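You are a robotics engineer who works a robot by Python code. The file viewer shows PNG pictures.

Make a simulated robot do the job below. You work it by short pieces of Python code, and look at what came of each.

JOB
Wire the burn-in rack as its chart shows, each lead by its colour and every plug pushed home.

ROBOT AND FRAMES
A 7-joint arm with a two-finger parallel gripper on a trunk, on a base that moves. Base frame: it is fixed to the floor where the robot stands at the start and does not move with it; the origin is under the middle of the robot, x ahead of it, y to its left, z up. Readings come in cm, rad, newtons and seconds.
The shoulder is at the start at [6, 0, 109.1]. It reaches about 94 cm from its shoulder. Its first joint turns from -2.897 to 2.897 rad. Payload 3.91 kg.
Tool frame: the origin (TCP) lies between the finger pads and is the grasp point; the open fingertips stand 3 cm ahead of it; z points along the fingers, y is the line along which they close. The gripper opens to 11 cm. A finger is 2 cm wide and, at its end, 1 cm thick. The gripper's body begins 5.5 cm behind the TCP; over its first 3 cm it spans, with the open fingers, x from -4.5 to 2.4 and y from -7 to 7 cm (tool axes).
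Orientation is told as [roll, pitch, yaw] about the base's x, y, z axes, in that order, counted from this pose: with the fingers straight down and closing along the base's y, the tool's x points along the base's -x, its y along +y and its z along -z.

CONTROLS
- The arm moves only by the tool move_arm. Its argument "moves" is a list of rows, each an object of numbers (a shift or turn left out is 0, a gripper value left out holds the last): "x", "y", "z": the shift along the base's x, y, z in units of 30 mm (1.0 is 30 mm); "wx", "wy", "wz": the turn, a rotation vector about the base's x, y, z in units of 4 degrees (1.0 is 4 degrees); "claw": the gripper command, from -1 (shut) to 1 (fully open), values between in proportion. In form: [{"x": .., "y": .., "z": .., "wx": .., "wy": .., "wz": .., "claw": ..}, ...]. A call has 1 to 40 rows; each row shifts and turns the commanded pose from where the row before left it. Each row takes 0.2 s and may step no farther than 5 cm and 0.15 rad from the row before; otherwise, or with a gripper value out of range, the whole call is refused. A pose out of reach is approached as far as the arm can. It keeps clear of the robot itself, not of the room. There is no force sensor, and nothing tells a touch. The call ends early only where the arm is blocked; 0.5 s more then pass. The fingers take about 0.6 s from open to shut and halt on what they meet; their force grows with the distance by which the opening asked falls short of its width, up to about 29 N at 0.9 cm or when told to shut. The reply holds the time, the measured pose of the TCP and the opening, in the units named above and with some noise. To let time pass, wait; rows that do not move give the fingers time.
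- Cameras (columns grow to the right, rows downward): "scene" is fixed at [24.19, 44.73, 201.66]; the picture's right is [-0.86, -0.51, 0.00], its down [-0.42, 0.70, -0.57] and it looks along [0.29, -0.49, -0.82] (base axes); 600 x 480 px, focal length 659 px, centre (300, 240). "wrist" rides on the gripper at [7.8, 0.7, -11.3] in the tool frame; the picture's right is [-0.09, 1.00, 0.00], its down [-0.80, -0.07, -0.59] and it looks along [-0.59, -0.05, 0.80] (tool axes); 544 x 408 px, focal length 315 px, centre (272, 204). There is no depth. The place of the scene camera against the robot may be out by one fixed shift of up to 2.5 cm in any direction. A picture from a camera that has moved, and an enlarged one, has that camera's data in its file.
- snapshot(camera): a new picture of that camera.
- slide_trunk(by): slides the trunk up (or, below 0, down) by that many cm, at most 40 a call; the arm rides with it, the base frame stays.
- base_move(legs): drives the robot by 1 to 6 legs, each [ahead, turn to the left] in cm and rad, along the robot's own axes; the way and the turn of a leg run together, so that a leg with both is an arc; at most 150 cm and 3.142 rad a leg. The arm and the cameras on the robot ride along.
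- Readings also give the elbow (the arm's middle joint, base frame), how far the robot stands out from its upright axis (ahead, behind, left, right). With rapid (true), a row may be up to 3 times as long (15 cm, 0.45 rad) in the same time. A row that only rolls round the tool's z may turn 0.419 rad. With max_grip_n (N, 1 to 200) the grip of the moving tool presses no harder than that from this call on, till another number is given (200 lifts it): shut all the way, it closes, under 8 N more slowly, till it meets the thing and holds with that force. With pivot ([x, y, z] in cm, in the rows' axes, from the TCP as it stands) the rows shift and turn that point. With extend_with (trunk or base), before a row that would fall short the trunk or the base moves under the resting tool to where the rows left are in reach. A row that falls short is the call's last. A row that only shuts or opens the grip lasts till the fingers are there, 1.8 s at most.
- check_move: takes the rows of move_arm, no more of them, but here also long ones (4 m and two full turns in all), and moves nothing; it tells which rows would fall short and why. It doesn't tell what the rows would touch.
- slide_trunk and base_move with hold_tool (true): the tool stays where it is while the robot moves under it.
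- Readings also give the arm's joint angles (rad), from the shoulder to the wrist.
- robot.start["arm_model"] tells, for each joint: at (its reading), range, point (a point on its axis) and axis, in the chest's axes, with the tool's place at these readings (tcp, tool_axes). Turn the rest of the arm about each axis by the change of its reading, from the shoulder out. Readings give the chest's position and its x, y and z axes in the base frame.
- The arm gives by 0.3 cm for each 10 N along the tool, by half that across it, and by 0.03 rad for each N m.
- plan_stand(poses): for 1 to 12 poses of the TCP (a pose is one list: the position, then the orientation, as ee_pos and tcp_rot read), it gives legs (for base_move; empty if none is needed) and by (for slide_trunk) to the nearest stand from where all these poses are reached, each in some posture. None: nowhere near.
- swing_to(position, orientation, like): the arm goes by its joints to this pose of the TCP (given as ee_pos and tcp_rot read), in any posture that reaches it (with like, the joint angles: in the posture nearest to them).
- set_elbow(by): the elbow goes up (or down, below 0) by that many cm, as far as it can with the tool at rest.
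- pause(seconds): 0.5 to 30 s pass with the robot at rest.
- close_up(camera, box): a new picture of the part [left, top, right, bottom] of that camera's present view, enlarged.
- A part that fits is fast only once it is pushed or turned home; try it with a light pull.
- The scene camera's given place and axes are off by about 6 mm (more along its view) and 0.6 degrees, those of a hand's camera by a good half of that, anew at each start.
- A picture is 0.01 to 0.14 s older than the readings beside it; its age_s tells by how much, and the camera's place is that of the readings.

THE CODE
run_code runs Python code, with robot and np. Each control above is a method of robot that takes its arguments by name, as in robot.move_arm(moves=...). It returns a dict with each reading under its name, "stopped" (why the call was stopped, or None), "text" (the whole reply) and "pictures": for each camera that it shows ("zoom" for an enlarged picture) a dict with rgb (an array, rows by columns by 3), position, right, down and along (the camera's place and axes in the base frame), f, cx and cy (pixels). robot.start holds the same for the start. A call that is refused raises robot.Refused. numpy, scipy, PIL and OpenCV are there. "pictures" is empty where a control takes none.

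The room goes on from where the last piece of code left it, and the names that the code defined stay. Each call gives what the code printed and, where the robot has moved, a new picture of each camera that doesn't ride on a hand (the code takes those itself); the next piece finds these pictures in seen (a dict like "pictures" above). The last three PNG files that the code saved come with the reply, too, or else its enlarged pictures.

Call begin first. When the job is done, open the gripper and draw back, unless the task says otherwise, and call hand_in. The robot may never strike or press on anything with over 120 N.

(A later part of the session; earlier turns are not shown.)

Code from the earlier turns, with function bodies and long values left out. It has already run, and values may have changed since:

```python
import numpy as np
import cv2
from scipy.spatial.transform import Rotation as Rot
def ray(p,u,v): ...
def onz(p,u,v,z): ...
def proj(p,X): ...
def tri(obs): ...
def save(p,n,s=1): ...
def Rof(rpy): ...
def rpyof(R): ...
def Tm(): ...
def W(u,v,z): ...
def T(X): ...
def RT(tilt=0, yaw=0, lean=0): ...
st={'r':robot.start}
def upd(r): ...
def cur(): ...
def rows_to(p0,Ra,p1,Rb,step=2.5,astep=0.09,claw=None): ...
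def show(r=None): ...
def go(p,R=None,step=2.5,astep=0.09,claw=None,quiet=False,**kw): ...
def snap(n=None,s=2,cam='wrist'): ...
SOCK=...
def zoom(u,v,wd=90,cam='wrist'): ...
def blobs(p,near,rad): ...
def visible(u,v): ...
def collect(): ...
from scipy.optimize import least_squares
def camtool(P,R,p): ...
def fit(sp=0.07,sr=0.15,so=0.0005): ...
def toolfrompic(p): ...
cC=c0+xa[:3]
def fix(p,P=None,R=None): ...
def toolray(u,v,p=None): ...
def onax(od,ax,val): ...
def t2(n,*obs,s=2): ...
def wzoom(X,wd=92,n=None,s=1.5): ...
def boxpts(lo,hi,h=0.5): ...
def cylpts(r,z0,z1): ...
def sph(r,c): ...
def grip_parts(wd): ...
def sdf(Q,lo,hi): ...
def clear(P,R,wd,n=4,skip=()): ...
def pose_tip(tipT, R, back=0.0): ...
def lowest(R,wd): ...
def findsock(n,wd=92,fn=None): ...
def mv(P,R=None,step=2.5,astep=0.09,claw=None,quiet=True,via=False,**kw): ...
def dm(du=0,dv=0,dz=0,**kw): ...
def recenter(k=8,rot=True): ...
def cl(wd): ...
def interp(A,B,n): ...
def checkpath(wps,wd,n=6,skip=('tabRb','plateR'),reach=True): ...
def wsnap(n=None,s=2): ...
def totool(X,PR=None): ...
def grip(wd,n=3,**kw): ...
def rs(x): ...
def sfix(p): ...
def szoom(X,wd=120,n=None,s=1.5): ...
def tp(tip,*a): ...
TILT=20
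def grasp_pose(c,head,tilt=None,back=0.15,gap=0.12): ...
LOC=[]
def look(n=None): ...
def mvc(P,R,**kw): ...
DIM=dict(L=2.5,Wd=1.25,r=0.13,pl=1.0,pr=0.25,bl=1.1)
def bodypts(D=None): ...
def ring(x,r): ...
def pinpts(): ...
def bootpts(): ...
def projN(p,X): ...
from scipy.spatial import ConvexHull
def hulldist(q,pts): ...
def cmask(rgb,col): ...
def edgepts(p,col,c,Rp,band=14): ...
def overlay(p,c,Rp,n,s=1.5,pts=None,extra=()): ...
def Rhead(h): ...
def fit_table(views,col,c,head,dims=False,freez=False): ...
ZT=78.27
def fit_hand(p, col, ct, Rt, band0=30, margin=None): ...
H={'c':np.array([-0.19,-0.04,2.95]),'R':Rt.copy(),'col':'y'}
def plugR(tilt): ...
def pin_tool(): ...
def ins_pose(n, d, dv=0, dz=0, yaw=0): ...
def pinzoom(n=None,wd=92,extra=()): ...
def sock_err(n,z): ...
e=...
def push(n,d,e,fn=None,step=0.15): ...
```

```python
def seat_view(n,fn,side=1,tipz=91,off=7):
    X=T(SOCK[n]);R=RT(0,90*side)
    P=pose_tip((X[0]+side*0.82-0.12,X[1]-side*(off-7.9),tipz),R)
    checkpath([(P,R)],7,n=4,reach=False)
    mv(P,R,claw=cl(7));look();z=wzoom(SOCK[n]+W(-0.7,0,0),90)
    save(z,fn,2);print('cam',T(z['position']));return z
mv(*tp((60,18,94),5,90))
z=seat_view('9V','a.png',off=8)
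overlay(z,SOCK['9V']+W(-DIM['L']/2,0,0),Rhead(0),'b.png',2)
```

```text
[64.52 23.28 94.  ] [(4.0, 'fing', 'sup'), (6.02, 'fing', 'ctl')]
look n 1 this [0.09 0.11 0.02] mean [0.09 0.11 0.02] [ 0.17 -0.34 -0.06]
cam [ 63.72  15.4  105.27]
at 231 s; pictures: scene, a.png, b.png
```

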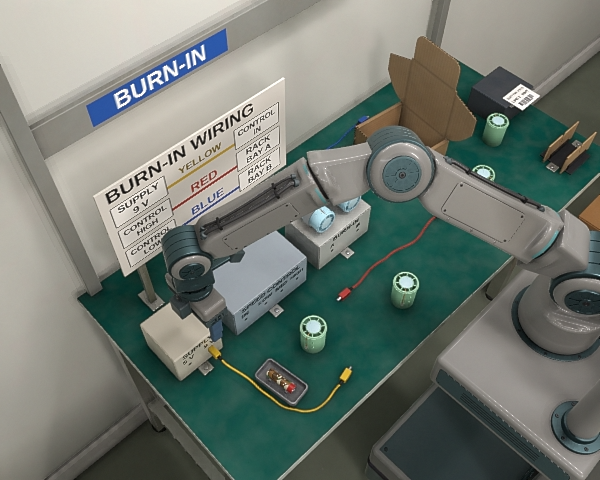

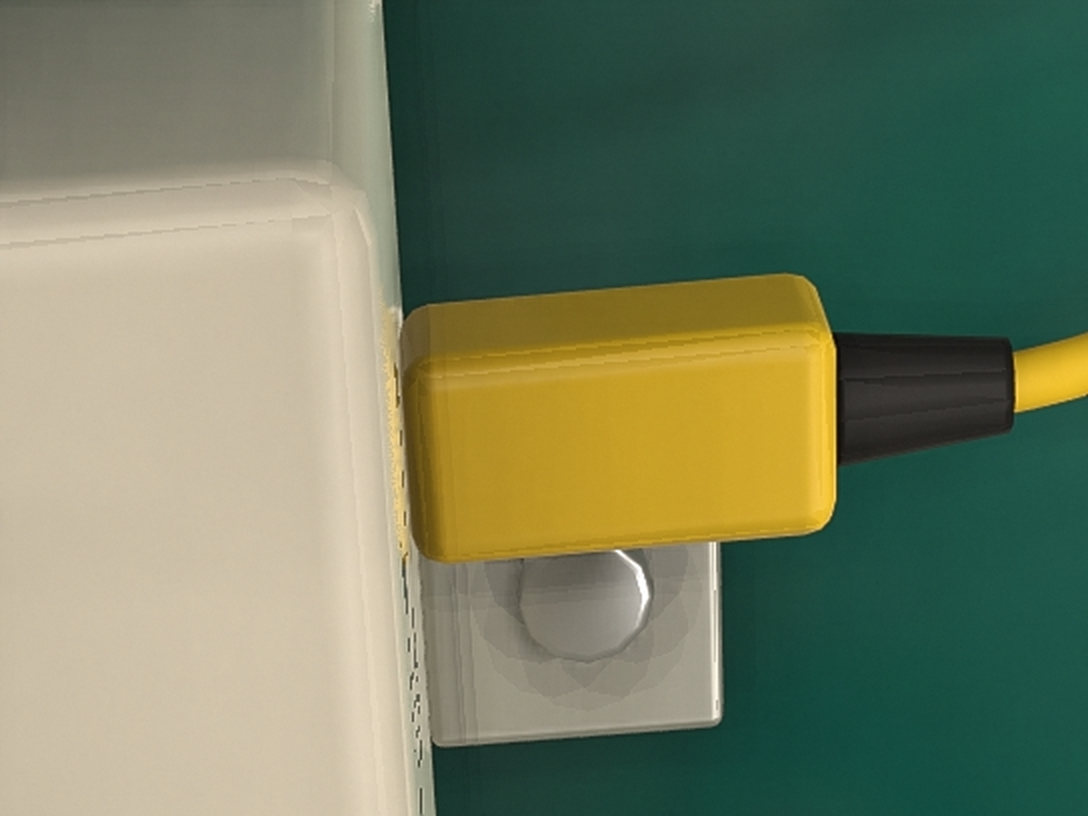

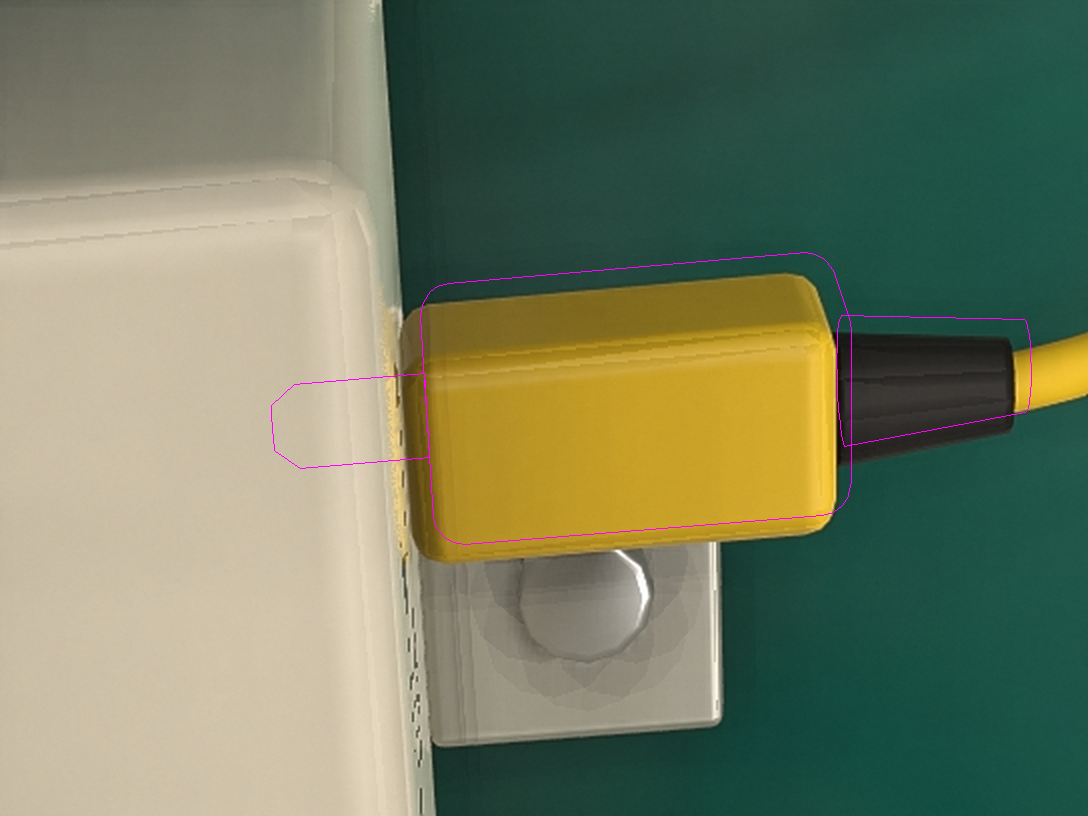

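```python
mv(*tp((58,20,97),5,60),claw=cl(3.2))
zs=szoom(W(43,7,79),100)
def rough(p,col,near,rad=3.5):
    m=cmask(p['rgb'],col).astype(np.uint8);pr=proj(p,near);sc=p['f']/((near-p['position'])@p['along'])
    k=int(0.8*sc)|1;mo=cv2.morphologyEx(m,cv2.MORPH_OPEN,cv2.getStructuringElement(cv2.MORPH_ELLIPSE,(k,k)))
    n,lab,stt,cen=cv2.connectedComponentsWithStats(mo);i=1+np.argmin(np.linalg.norm(cen[1:]-pr,axis=1))
    ys,xs_=np.nonzero(lab==i);Q=np.array([T(onz(p,a,b,ZT+.64))[:2] for a,b in zip(xs_[::7],ys[::7])]);c=Q.mean(0)
    ys,xs_=np.nonzero(m);Qa=np.array([T(onz(p,a,b,ZT+.4))[:2] for a,b in zip(xs_[::5],ys[::5])]);dd=np.linalg.norm(Qa-c,axis=1)
    t=c-Qa[(dd>2.2)&(dd<2.9)].mean(0);return c,np.degrees(np.arctan2(t[1],t[0]))
c,h=rough(zs,'y',W(43,7,79));print(c,h)
x,(cc,Rp,D),E=fit_table([zs],'y',c,h);overlay(zs,cc,Rp,'a.png',pts=E[0])
G=grasp_pose(x[:2],x[2])
checkpath([tp((48,12,96),10,-20),(G[0]+[0,0,12],G[1]),(G[0]+[0,0,5],G[1]),G],3.2)
```

```text
[42.34  6.88] -78.54740511341143
fit [42.297, 6.979, -76.842, 0.0, 2.553, 1.285, 0.18] medres 0.86 [176]
[47.51 12.18 98.95] [(9.87, 'fing', 'fan1'), (11.09, 'fing', 'ctl'), (11.44, 'fing', 'sup')]
[42.03  8.12 93.55] [(6.02, 'fing', 'fan1'), (11.21, 'fing', 'tray')]
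[42.03  8.12 86.55] [(3.83, 'fing', 'fan1'), (5.66, 'fing', 'tray')]
[42.03  8.12 81.55] [(2.1, 'body', 'fan1'), (3.71, 'fing', 'tray'), (3.79, 'fing', 'fan1')]
every row is in reach
at 232 s; pictures: scene, a.png
```

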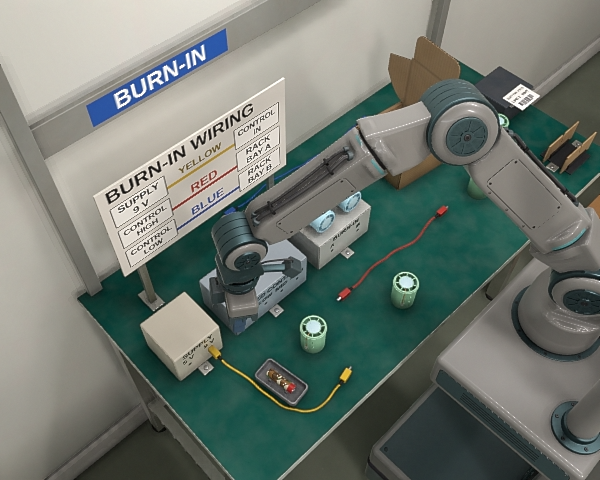

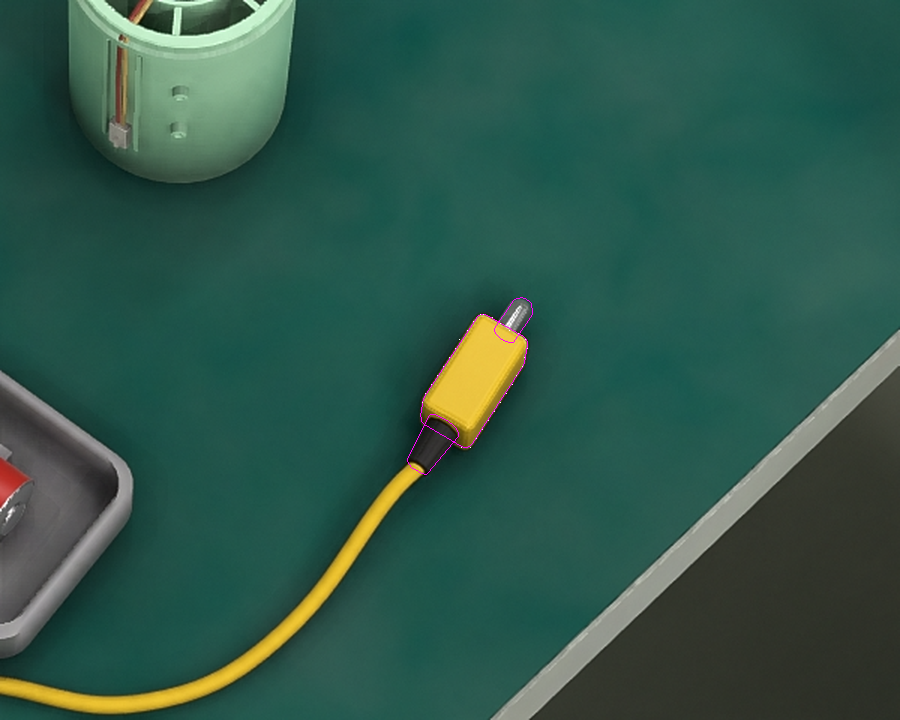

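```python
mv(*tp((48,12,96),10,-20));mv(G[0]+[0,0,12],G[1],quiet=False)
def hover(G,col,x,cc,fn='a.png'):
    mv(G[0]+[0,0,6],G[1],step=1.5);look();z1=wzoom(cc,110)
    mvc(G[0]+[0,0,3.5],G[1],step=1);look()
    mvc(G[0]+[0,0,1.9],G[1],step=0.8,quiet=False);look('b.png');z2=wzoom(cc,110)
    x,(cc,Rp,D),E=fit_table([z2],col,x[:2],x[2]);overlay(z2,cc,Rp,fn,pts=E[0])
    return x,cc,Rp
def fit_table(views,col,c,head,dims=False,freez=False):
    x=np.array([c[0],c[1],head],float)
    def un(x): return W(x[0],x[1],ZT+DIM['Wd']/2),Rhead(x[2]),DIM
    for band in (40,15,6):
        cc,Rp,D=un(x);E=[edgepts(p,col,cc,Rp,band) for p in views]
        def f(x):
            cc,Rp,D=un(x);B=bodypts()@Rp.T+cc
            return np.concatenate([hulldist(projN(p,B),e)+0.5 for p,e in zip(views,E)])
        s=least_squares(f,x,loss='soft_l1');x=s.x
    print('fit',np.round(x,3).tolist(),'medres',np.median(np.abs(s.fun)).round(2),'mean',s.fun.mean().round(2),[len(e) for e in E]);return x,un(x),E
x,cc,Rp=hover(G,'y',x,cc)
```

```text
tcp [42.03  8.12 93.55] err [ 0.18  0.07  0.08 -0.14  0.13 -0.4 ] w 3.23 q [-1.101, 0.524, -0.059, 2.046, -0.265, 0.859, 2.615] elb [ 29.09  -4.11 139.81]
look n 1 this [ 0.1   0.13 -0.07] mean [ 0.1   0.13 -0.07] [-0.3   0.21 -0.38]
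look n 2 this [ 0.04  0.13 -0.  ] mean [ 0.07  0.13 -0.03] [-0.27  0.17 -0.31]
tcp [41.96  7.99 83.49] err [ 0.12  0.13  0.04 -0.18  0.08 -0.22] w 3.23 q [-1.131, 0.75, -0.093, 2.046, -0.29, 0.63, 2.67] elb [ 31.19   2.29 134.13]
look n 3 this [0.11 0.18 0.04] mean [ 0.08  0.15 -0.01] [-0.25  0.14 -0.26]
fit [42.207, 7.26, -76.724] medres 0.72 mean -0.8 [568]
at 242 s; pictures: scene, b.png, a.png
```

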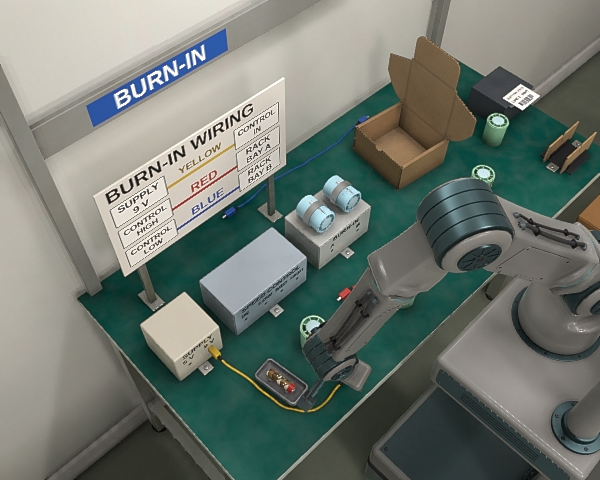

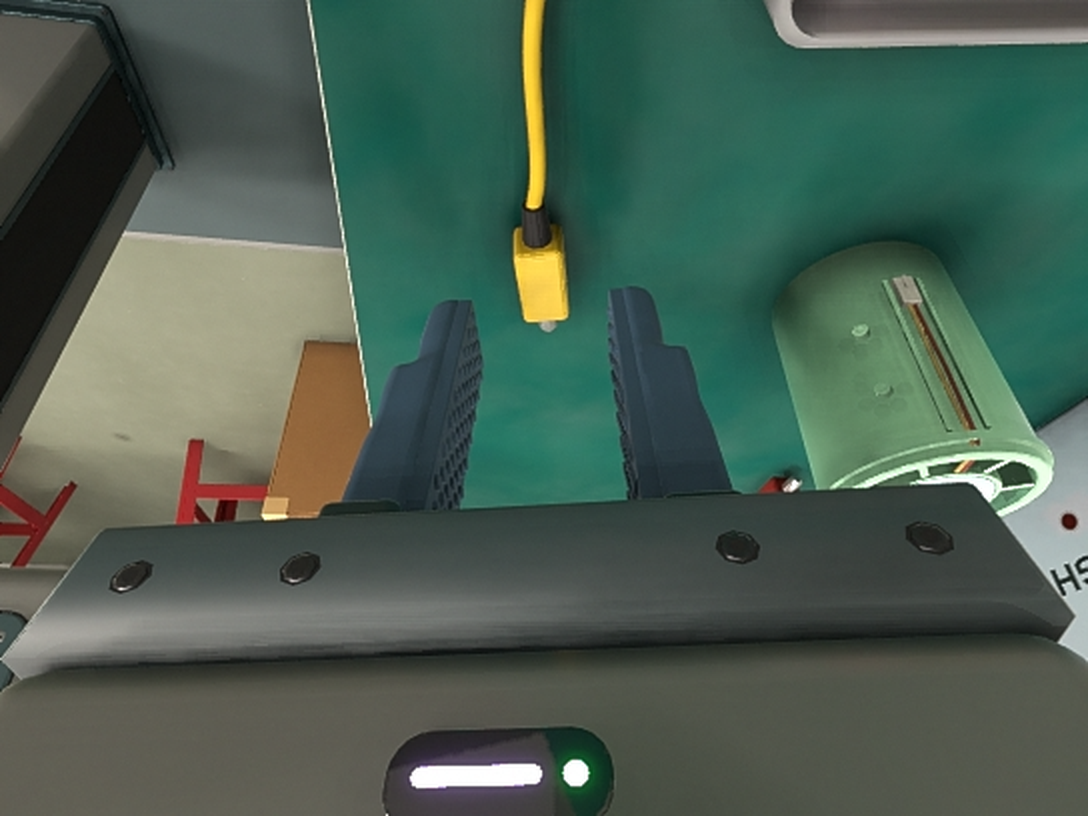

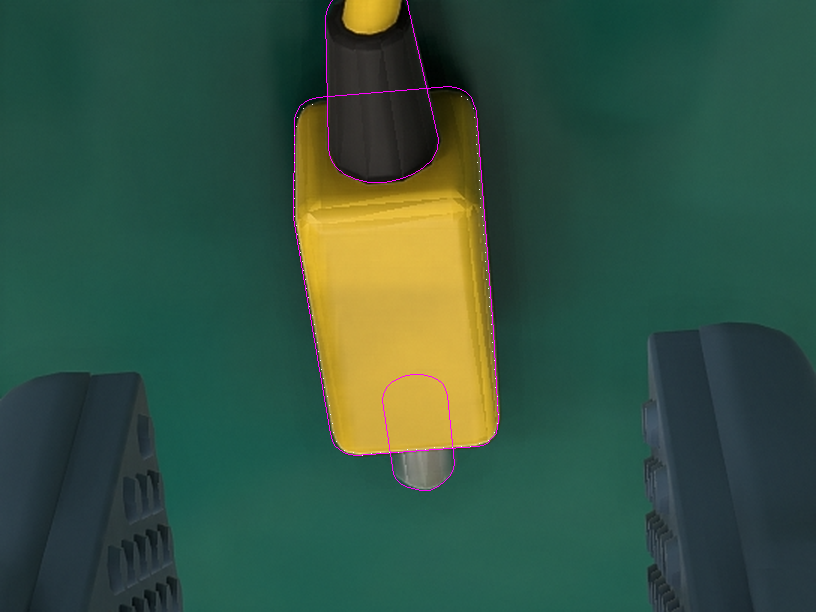

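```python
z2=wzoom(cc,110)
def fit_z(views,col,x):
    x=np.r_[x[:3],0,1]
    def un(x): return W(x[0],x[1],ZT+DIM['Wd']/2+x[3]),Rhead(x[2])
    for band in (15,6):
        cc,Rp=un(x);E=[edgepts(p,col,cc,Rp,band) for p in views]
        def f(x):
            cc,Rp=un(x);B=x[4]*bodypts()@Rp.T+cc
            return np.concatenate([hulldist(projN(p,B),e)+0.5 for p,e in zip(views,E)])
        s=least_squares(f,x,loss='soft_l1');x=s.x
    print('fitz',np.round(x,3).tolist(),np.median(np.abs(s.fun)).round(2))
fit_z([z2,zs],'y',x)
ZT=78.14;DIM.update(L=2.57,Wd=1.295)
x,(cc,Rp,D),E=fit_table([z2],'y',x[:2],x[2])
def take(x,cc,Rp,col):
    G=grasp_pose(x[:2],x[2],gap=0.2)
    mvc(G[0]+[0,0,0.7],G[1],step=0.6);look()
    mvc(G[0],G[1],step=0.4,quiet=False);look()
    z3=wzoom(cc,110);x,(cc,Rp,D),E=fit_table([z3],col,x[:2],x[2])
    P,R=st['PR'];ct,Rt=R.T@(cc-P),R.T@Rp;print('in tool',ct,np.degrees(Rot.from_matrix(plugR(TILT).T@Rt).as_rotvec()))
    overlay(z3,cc,Rp,'a.png',pts=E[0])
    grip(1.9,1);grip(1.2,2);grip(0)
    H.update(c=np.array([ct[0],-0.04,ct[2]]),R=plugR(np.degrees(np.arctan2(Rt[2,0],-Rt[0,0]))),col=col)
    look();z4=wzoom(cc,110);P,R=st['PR'];overlay(z4,P+R@H['c'],R@H['R'],'b.png')
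take(x,cc,Rp,'y')
```

```text
fitz [42.245, 7.041, -76.335, -0.201, 1.002] 0.49
fit [42.228, 7.133, -76.658] medres 0.65 mean -0.73 [569]
look n 3 this [ 0.15  0.1  -0.03] mean [0.1  0.14 0.  ] [-0.27  0.09 -0.26]
tcp [41.86  8.14 81.5 ] err [ 0.16  0.05 -0.04 -0.28 -0.08 -0.22] w 3.23 q [-1.121, 0.799, -0.075, 2.032, -0.318, 0.599, 2.705] elb [ 32.23   3.08 133.08]
look n 4 this [ 0.13  0.16 -0.03] mean [ 0.11  0.14 -0.01] [-0.26  0.06 -0.26]
fit [42.214, 7.151, -76.916] medres 1.54 mean -1.27 [580]
in tool [-0.16 -0.02  2.94] [-0.03  0.   -0.26]
grip 1.95 None [ 0.16  0.07 -0.04]
grip 1.48 None [0.18 0.08 0.03]
grip 1.17 None [0.18 0.04 0.02]
look n 5 this [0.15 0.07 0.02] mean [ 0.12  0.13 -0.  ] [-0.27  0.02 -0.26]
at 247 s; pictures: scene, a.png, b.png
```

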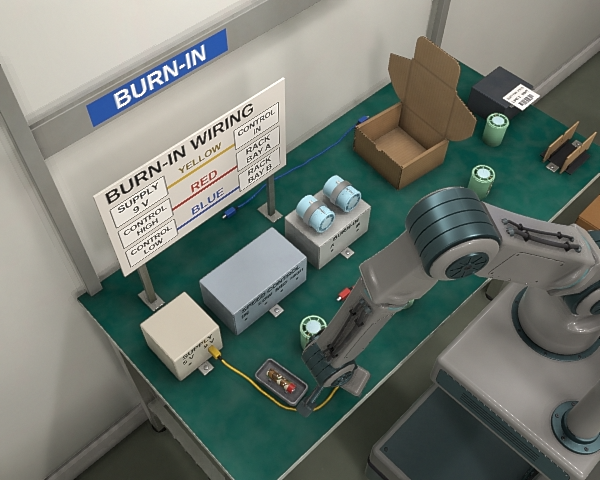

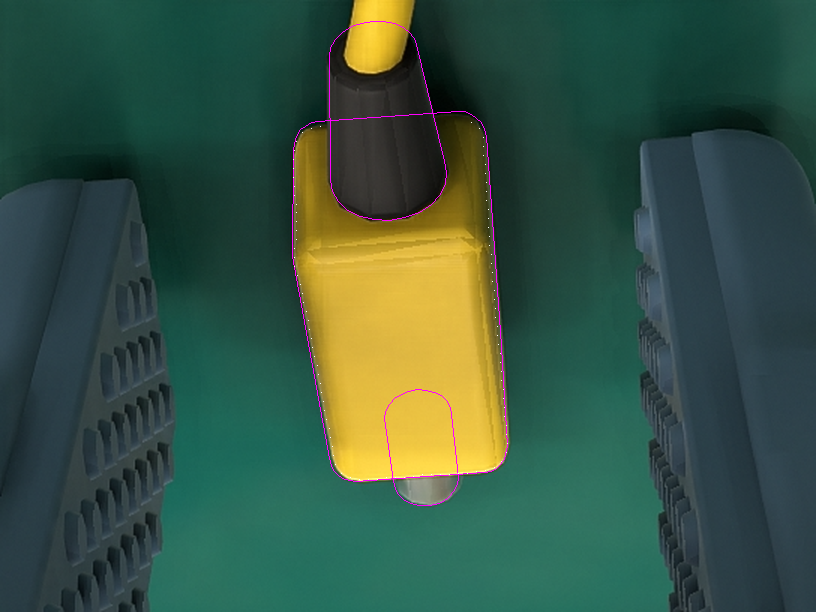

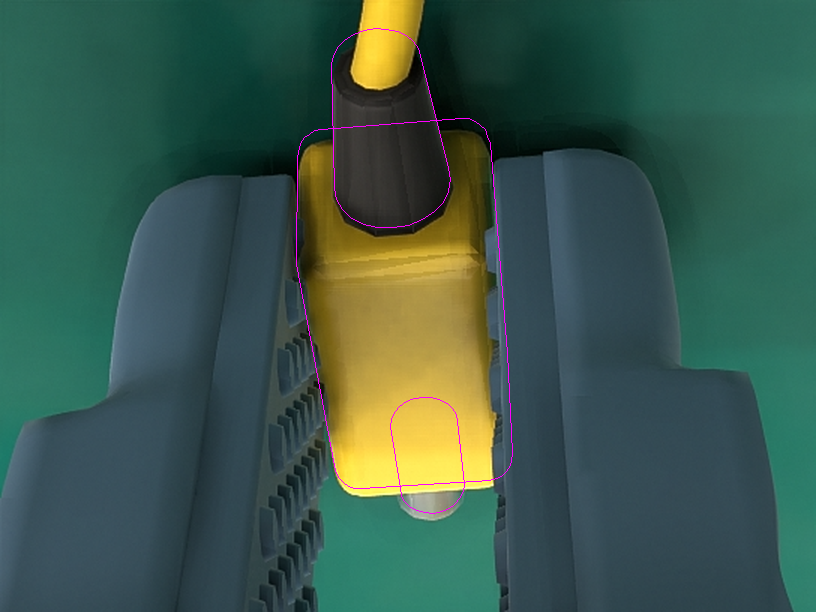

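```python
def refit_hand(z,pitch=True):
    P,R=z['P'],z['R'];ray_=H['c']-cC;ray_/=np.linalg.norm(ray_);perp=np.cross([0,1,0],ray_);perp/=np.linalg.norm(perp)
    def un(x): return H['c']+perp*x[0]+np.array([0,x[1],0]),H['R']@Rot.from_euler('y',x[2]).as_matrix()
    x=np.zeros(3)
    for band in (20,8,4):
        c,Rr=un(x);e=edgepts(z,H['col'],P+R@c,R@Rr,band)
        E_=ConvexHull(projN(z,bodypts()@(R@Rr).T+P+R@c)).equations;nrm=E_[(e@E_[:,:2].T+E_[:,2]).argmax(1),:2];e=e[np.abs(nrm[:,1])>0.8]
        def f(x):
            c,Rr=un(x);return np.r_[hulldist(projN(z,bodypts()@(R@Rr).T+P+R@c),e)+0.5,x[1]*300,x[2]*(60 if pitch else 3000)]
        s=least_squares(f,x,loss='soft_l1');x=s.x
    print('refit',x[:2],np.degrees(x[2]).round(1),len(e),np.median(np.abs(s.fun)).round(2));return un(x)
def handzoom(n=None,wd=110,extra=()):
    P,R=st['PR'];z=wzoom(P+R@(H['c']+H['R'][:,0]*0.7),wd)
    if n: overlay(z,P+R@H['c'],R@H['R'],n,extra=extra)
    return z
A=ins_pose('IN',3.0,0,0.5)
wp=[tp((42.5,9,88),20,-70),tp((47,14,94),20,-40),tp((54,15,93),20,0),(A[0]+[0,0,3],A[1]),A]
checkpath(wp,1.2,n=4)
for B in wp[:3]: mv(*B,step=1,astep=0.06)
zz=szoom(W(50,18,82),160,'c.png')
for B in wp[3:]: mv(*B,step=1,astep=0.06,quiet=False)
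look('b.png');z=handzoom('a.png',130,[SOCK['IN']]);refit_hand(z);refit_hand(z,False)
```

```text
[42.15  9.96 90.82] [(4.02, 'body', 'fan1'), (4.49, 'fing', 'tray'), (4.77, 'fing', 'fan1')]
[46.21 14.66 96.82] [(5.05, 'fing', 'fan1'), (9.08, 'fing', 'tray')]
[52.97 15.   95.82] [(7.57, 'fing', 'fan1'), (10.9, 'fing', 'ctl'), (12.96, 'fing', 'tray')]
[57.43 14.13 88.27] [(3.54, 'fing', 'fan1'), (4.41, 'fing', 'ctl')]
[57.43 14.13 85.27] [(2.56, 'fing', 'tray'), (2.93, 'fing', 'fan1'), (4.41, 'fing', 'ctl')]
every row is in reach
tcp [57.43 14.13 88.27] err [ 0.11  0.2   0.21  0.05 -0.34 -0.51] w 1.17 q [-0.836, 0.71, 0.042, 1.881, -0.775, 0.436, 1.585] elb [ 37.48  -2.84 135.36]
tcp [57.43 14.13 85.27] err [ 0.06  0.12  0.07  0.11 -0.28 -0.6 ] w 1.17 q [-0.876, 0.773, -0.009, 1.874, -0.805, 0.377, 1.637] elb [ 37.68  -1.19 133.73]
look n 1 this [0.1  0.1  0.06] mean [0.1  0.1  0.06] [ 0.09 -0.31 -0.59]
refit [-0.07  0.  ] 1.7 108 0.33
refit [-0.05 -0.  ] 0.0 106 0.47
at 258 s; pictures: scene, c.png, b.png, a.png
```

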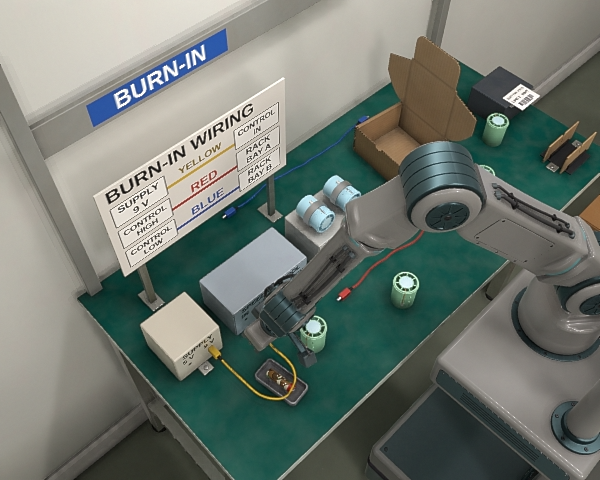

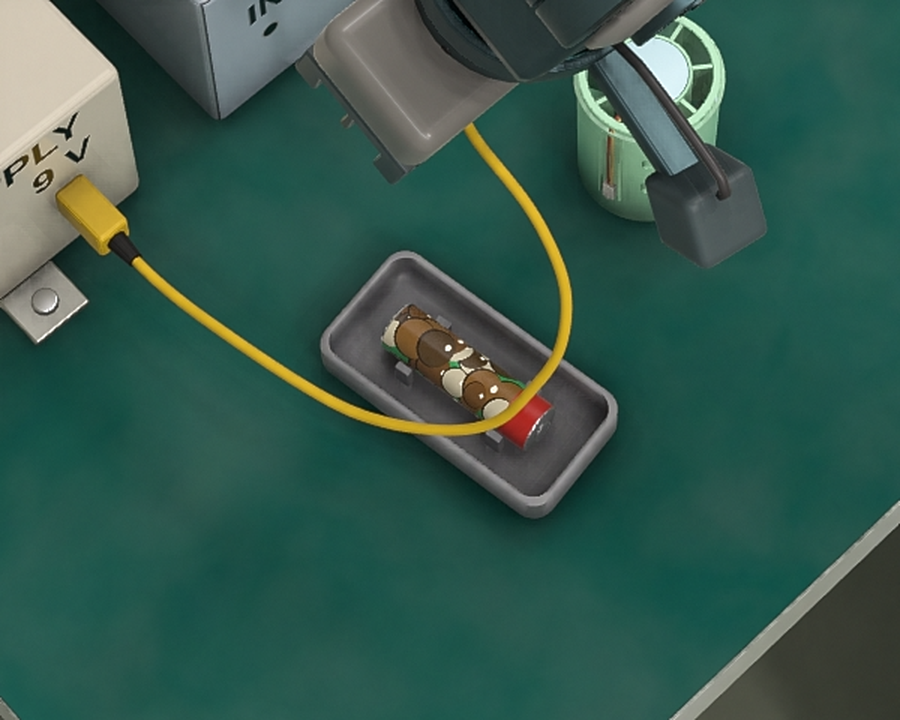

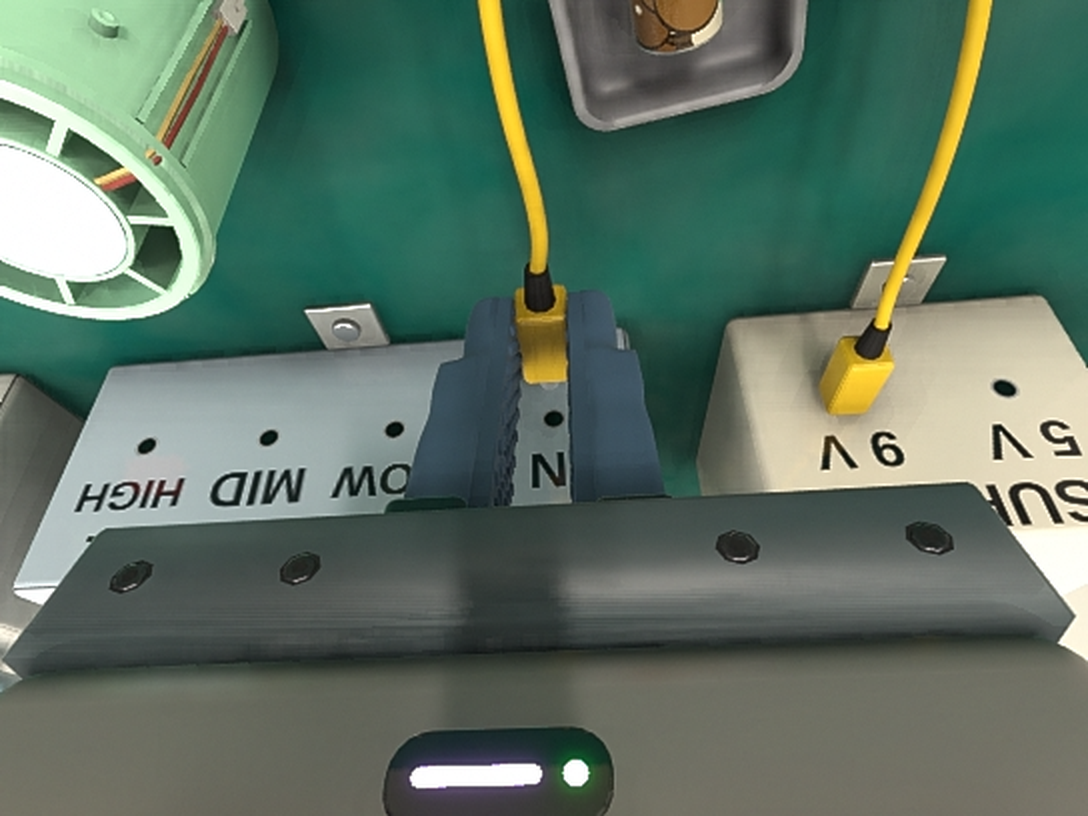

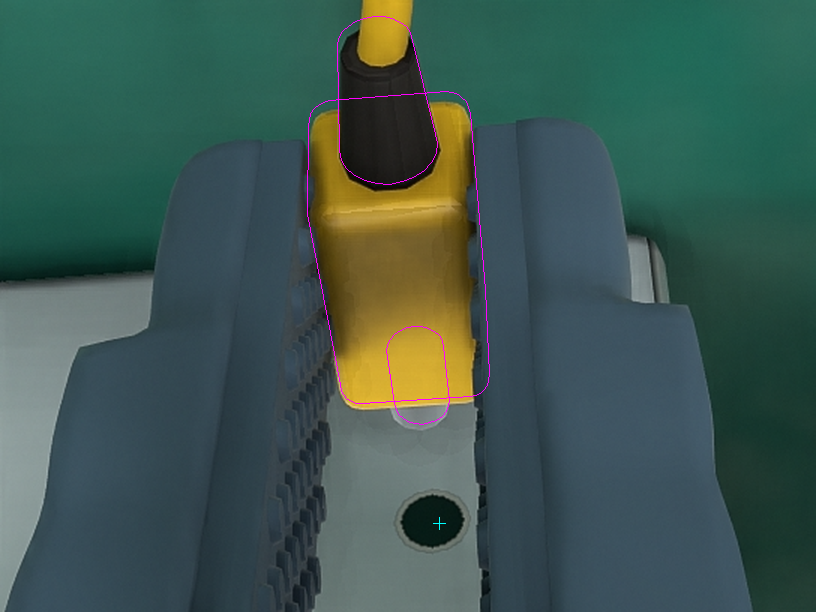

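```python
H['c'],H['R']=refit_hand(z,False)
def along(a): r_=H['c']-cC;H['c']=H['c']+a*r_/np.linalg.norm(r_)
along(0.08);print(H['c'])
def lineup(n):
    es=[]
    for d in (2.0,1.5,1.1):
        mvc(*ins_pose(n,d),step=0.5);look();z=pinzoom(None,110);e=sock_err(n,z);print(d,e)
        if e is not None: es.append(e)
    e=np.mean(es,0)
    mvc(*ins_pose(n,0.2,e[1],e[2]),step=0.3);look();z=pinzoom('a.png',110,[SOCK[n]+W(*e)]);return e
e=lineup('IN')
z=push('IN',-0.15,e,'b.png');z=push('IN',-0.5,e+[0,0,-0.04],'c.png')
```

```text
refit [-0.05 -0.  ] 0.0 106 0.47
[-0.25 -0.05  2.98]
look n 2 this [0.06 0.15 0.04] mean [0.08 0.12 0.05] [-0.1  -0.25 -0.39]
2.0 [ 0.   -0.06 -0.09]
look n 3 this [0.09 0.08 0.11] mean [0.09 0.11 0.07] [-0.23 -0.23 -0.26]
1.5 [ 0.   -0.09  0.  ]
look n 4 this [0.17 0.17 0.06] mean [0.11 0.12 0.07] [-0.23 -0.28 -0.32]
1.1 [ 0.   -0.09 -0.03]
look n 5 this [ 0.14  0.17 -0.  ] mean [0.11 0.13 0.05] [-0.25 -0.31 -0.36]
d -0.15 lag [-0.14  0.15  0.04] [ 0.03 -0.25 -0.03] pin-sock [0.02 0.07 0.02] w 1.17
d -0.5 lag [-0.3   0.13  0.07] [ 0.02 -0.15 -0.15] pin-sock [0.21 0.04 0.  ] w 1.17
at 262 s; pictures: scene, a.png, b.png, c.png
```

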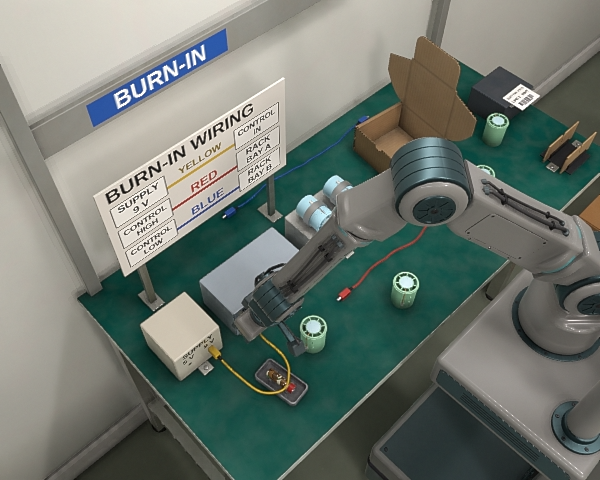

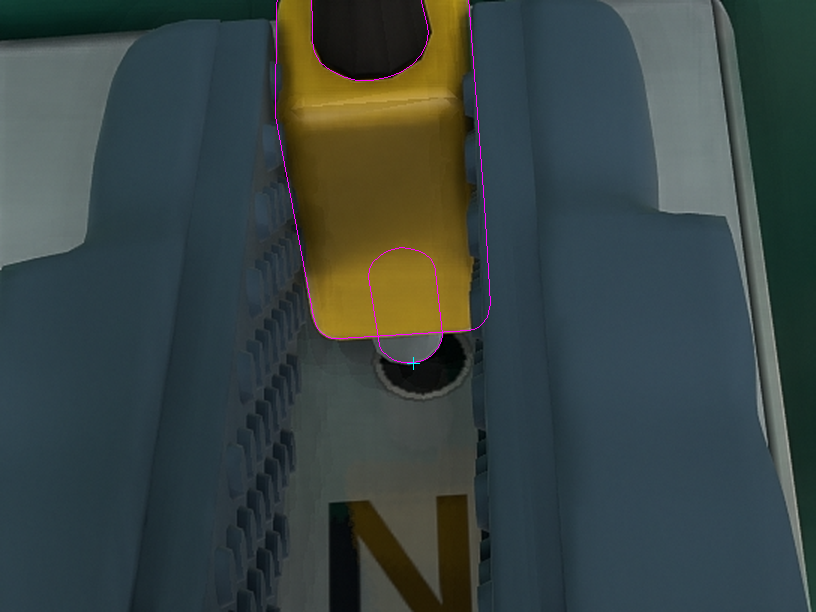

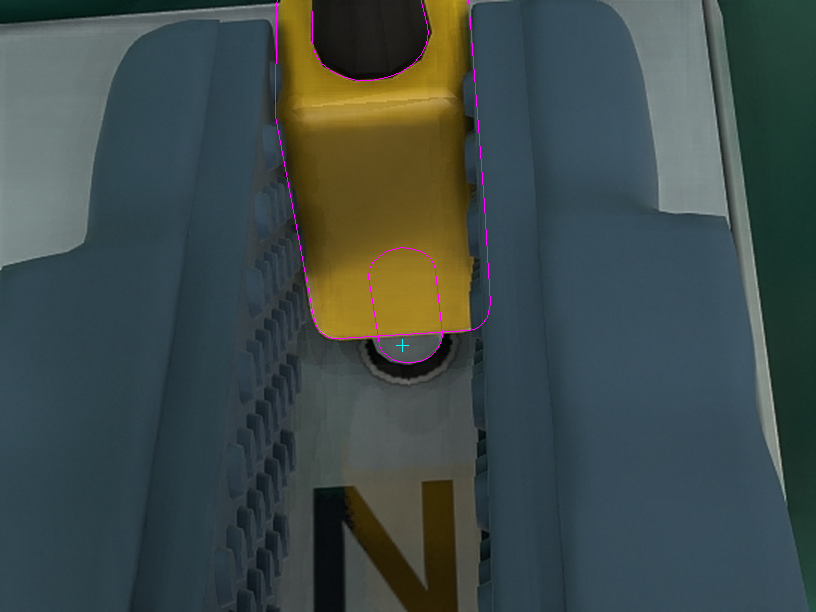

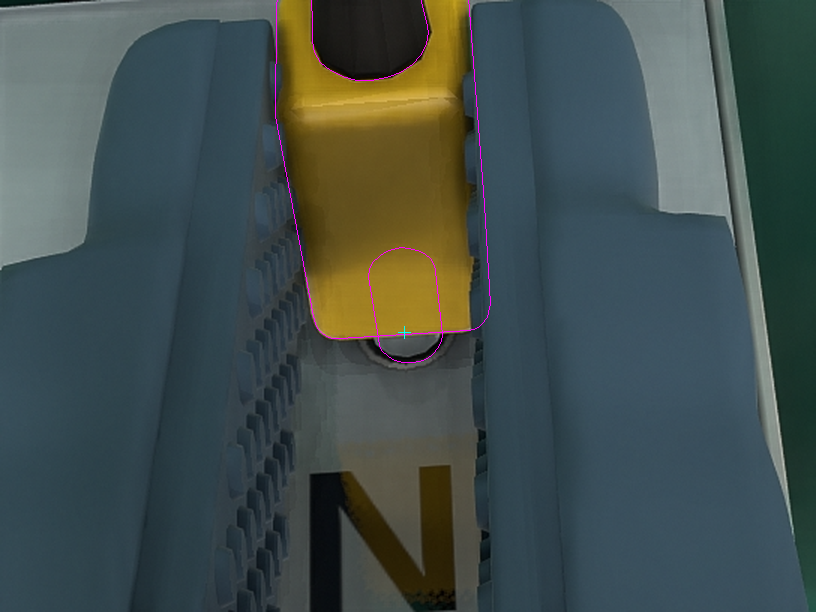

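```python
e=e+[0,0.1,0]
z=push('IN',-0.9,e+[0,0,-0.08],None);z=push('IN',-1.2,e+[0,0,-0.08],'a.png');z=push('IN',-1.4,e+[0,0,-0.08],'b.png');z=push('IN',-1.55,e+[0,0,-0.08],'c.png')
```

```text
d -0.9 lag [-0.37 -0.02  0.08] [-0.13  0.72 -0.03] pin-sock [ 0.5  -0.01 -0.09] w 1.17
d -1.2 lag [-0.31  0.02  0.16] [-0.09  0.68  0.04] pin-sock [ 0.86  0.04 -0.  ] w 1.17
d -1.4 lag [-0.47 -0.01  0.21] [-0.11  0.76  0.04] pin-sock [0.9  0.01 0.05] w 1.17
d -1.55 lag [-0.61  0.    0.16] [-0.14  0.84  0.1 ] pin-sock [ 0.9   0.02 -0.01] w 1.17
at 265 s; pictures: scene, a.png, b.png, c.png
```

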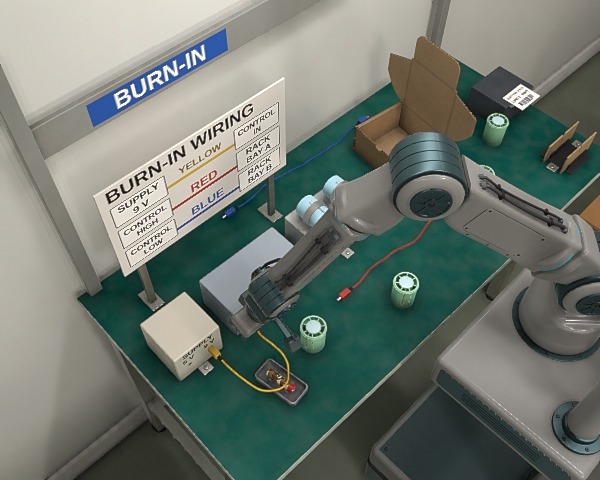

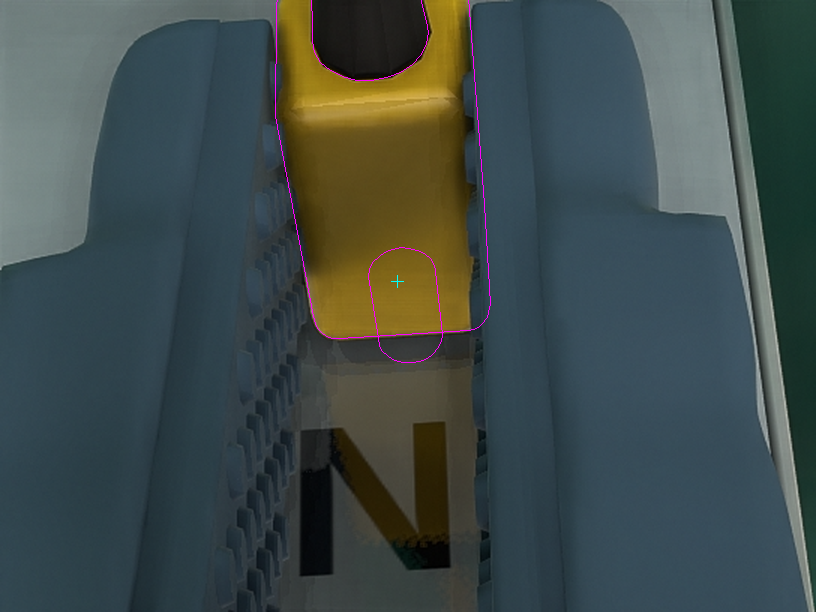

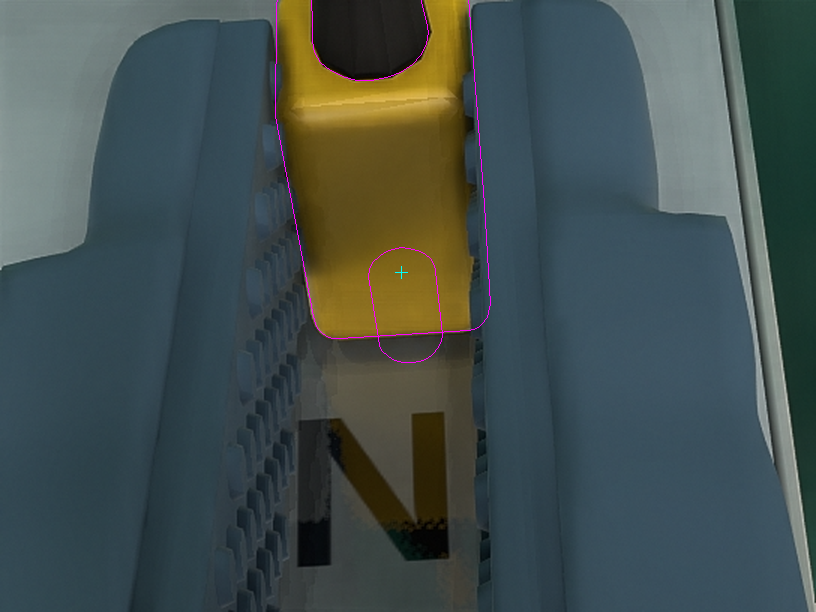

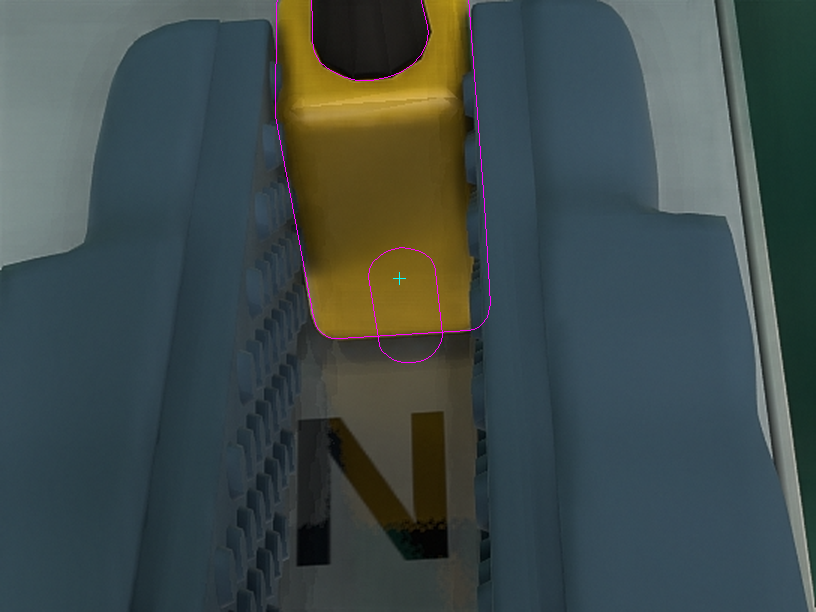

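```python
def finish(n,e,home=0.92,opening=2.4):
    push(n,-home,e,None);za=push(n,-home+0.2,e,None);push(n,-home-0.5,e+[0,0,-0.06],None);push(n,-home-0.05,e,None)
    grip(1.6,2);grip(opening,2)
    dm(-1.0,0,3.0,step=0.8);dm(-1.0,0,6,step=1.5)
finish('IN',e)
mv(*tp((60,12,95),5,90))
z=seat_view('IN','a.png',off=8)
zz=szoom(W(55,15,82),160,'c.png')
```

```text
d -0.92 lag [ 0.02 -0.09  0.08] [-0.11  0.29 -0.  ] pin-sock [ 0.92 -0.07  0.03] w 1.17
d -0.72 lag [0.18 0.02 0.05] [-0.    0.04  0.08] pin-sock [0.9  0.04 0.  ] w 1.17
d -1.42 lag [-0.5  -0.03  0.15] [-0.36  0.44  0.07] pin-sock [ 0.89 -0.02  0.02] w 1.17
d -0.9700000000000001 lag [-0.13 -0.03  0.13] [-0.09  0.18 -0.  ] pin-sock [ 0.84 -0.01  0.08] w 1.17
grip 1.54 None [0.05 0.06 0.1 ]
grip 2.39 None [0.02 0.02 0.09]
[64.52 13.99 94.  ] [(4.0, 'fing', 'ctl'), (6.81, 'fing', 'sup'), (7.59, 'fing', 'fan1')]
look n 1 this [0.23 0.25 0.12] mean [0.23 0.25 0.12] [ 0.12 -0.37 -0.15]
cam [ 63.84   6.26 105.38]
at 278 s; pictures: scene, a.png, c.png
```

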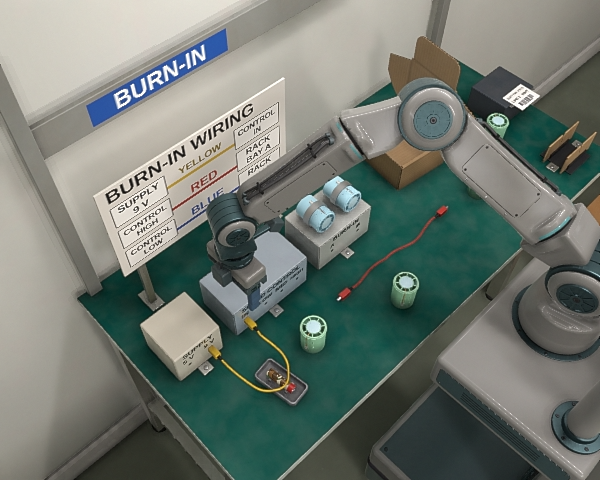

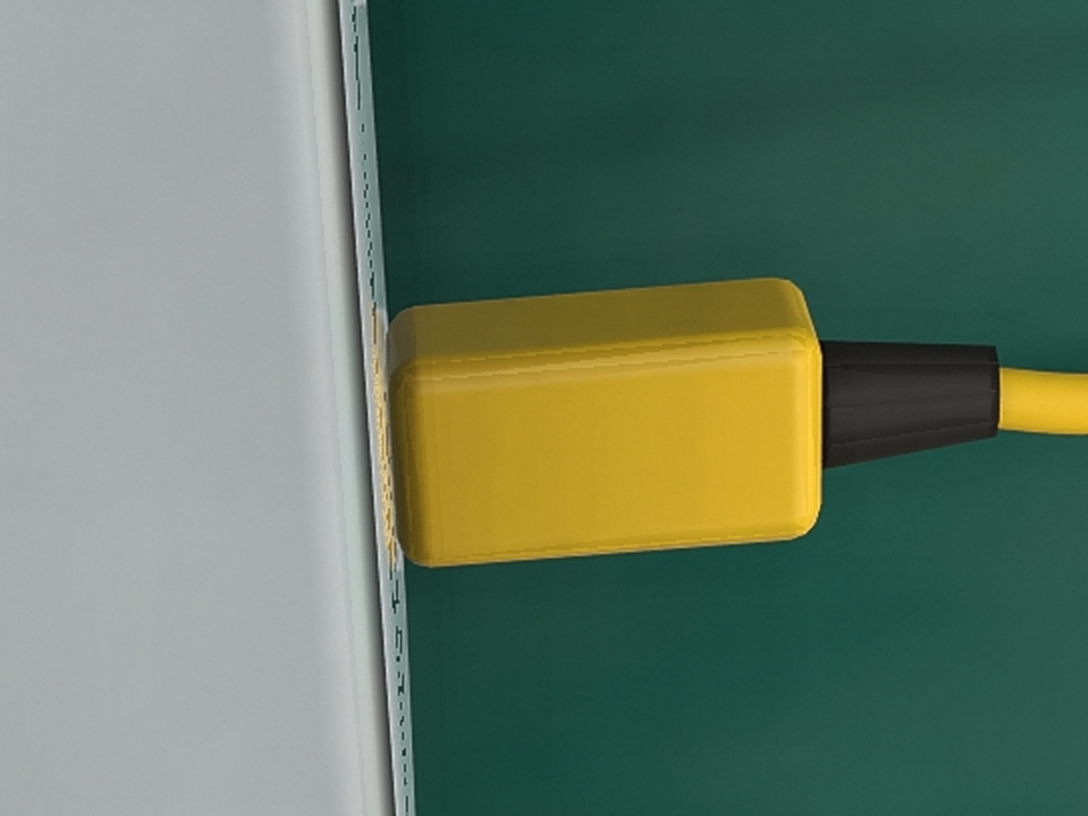

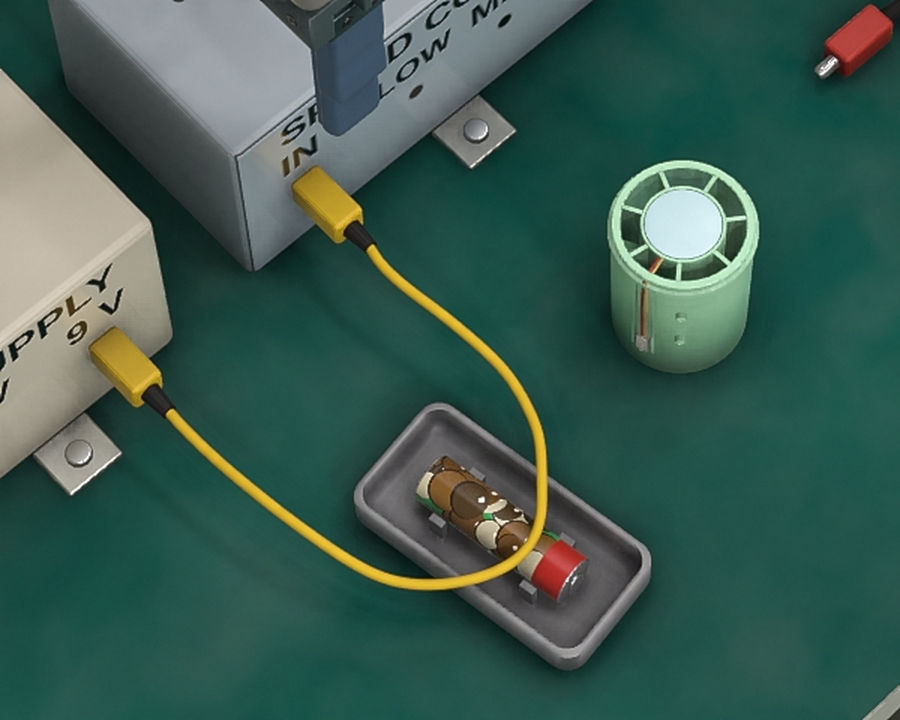

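```python
mv(*tp((58,-8,108),0,80),claw=cl(3.2))
def resync():
    r=upd(robot.pause(seconds=0.5));p=snap();P1,R1=toolfrompic(p);P2,R2=cur();st['cmd']=((P1+P2)/2,R2);LOC.clear();st['off']=(np.zeros(3),np.zeros(3));show()
r=upd(robot.base_move(legs=[[-8,0]]));print(r['stopped'],r['robot x, y, heading'])
r=upd(robot.slide_trunk(by=-8));print(r['text']);resync()
mv(*tp((55,-2,104),5,90))
zs=szoom(W(55.5,-6.2,79),100)
c,h=rough(zs,'r',W(55.5,-6.2,79));print(c,h)
x,(cc,Rp,D),E=fit_table([zs],'r',c,h);overlay(zs,cc,Rp,'a.png',pts=E[0])
```

```text
None [-1.2, -25.07, -0.246]
time_s: 283.9
ee_pos: [46.15, -20.74, 103.28]
tcp_rot: [-0.007, -0.007, 1.124]
gripper_width: 3.23
joint angles: [0.532, 0.279, 1.059, 1.941, -0.278, 1.068, -0.73]
elbow: [15.7, -32.41, 137.11]
trunk travel left (down, up): [-45.6, 15.4]
robot x, y, heading: [-1.2, -25.07, -0.246]
stands out: [51.0, 25.0, 25.8, 25.8]
chest position: [-1.25, -24.68, 101.13]
chest axes: [[0.9691, -0.2466, -0.0001], [0.2466, 0.9691, -0.0001], [0.0001, 0.0, 1.0]]
t 284.4 T [ 50.    -7.68 103.25] rpy [-0.4  -0.29 79.92] w 3.23 stop None q [0.531, 0.279, 1.059, 1.943, -0.278, 1.068, -0.728] elb [ 23.79 -27.39 137.11]
[55.46 -6.34] 89.35418789982049
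fit [55.426, -6.216, 90.157] medres 0.32 mean -0.14 [143]
at 286 s; pictures: scene, a.png
```

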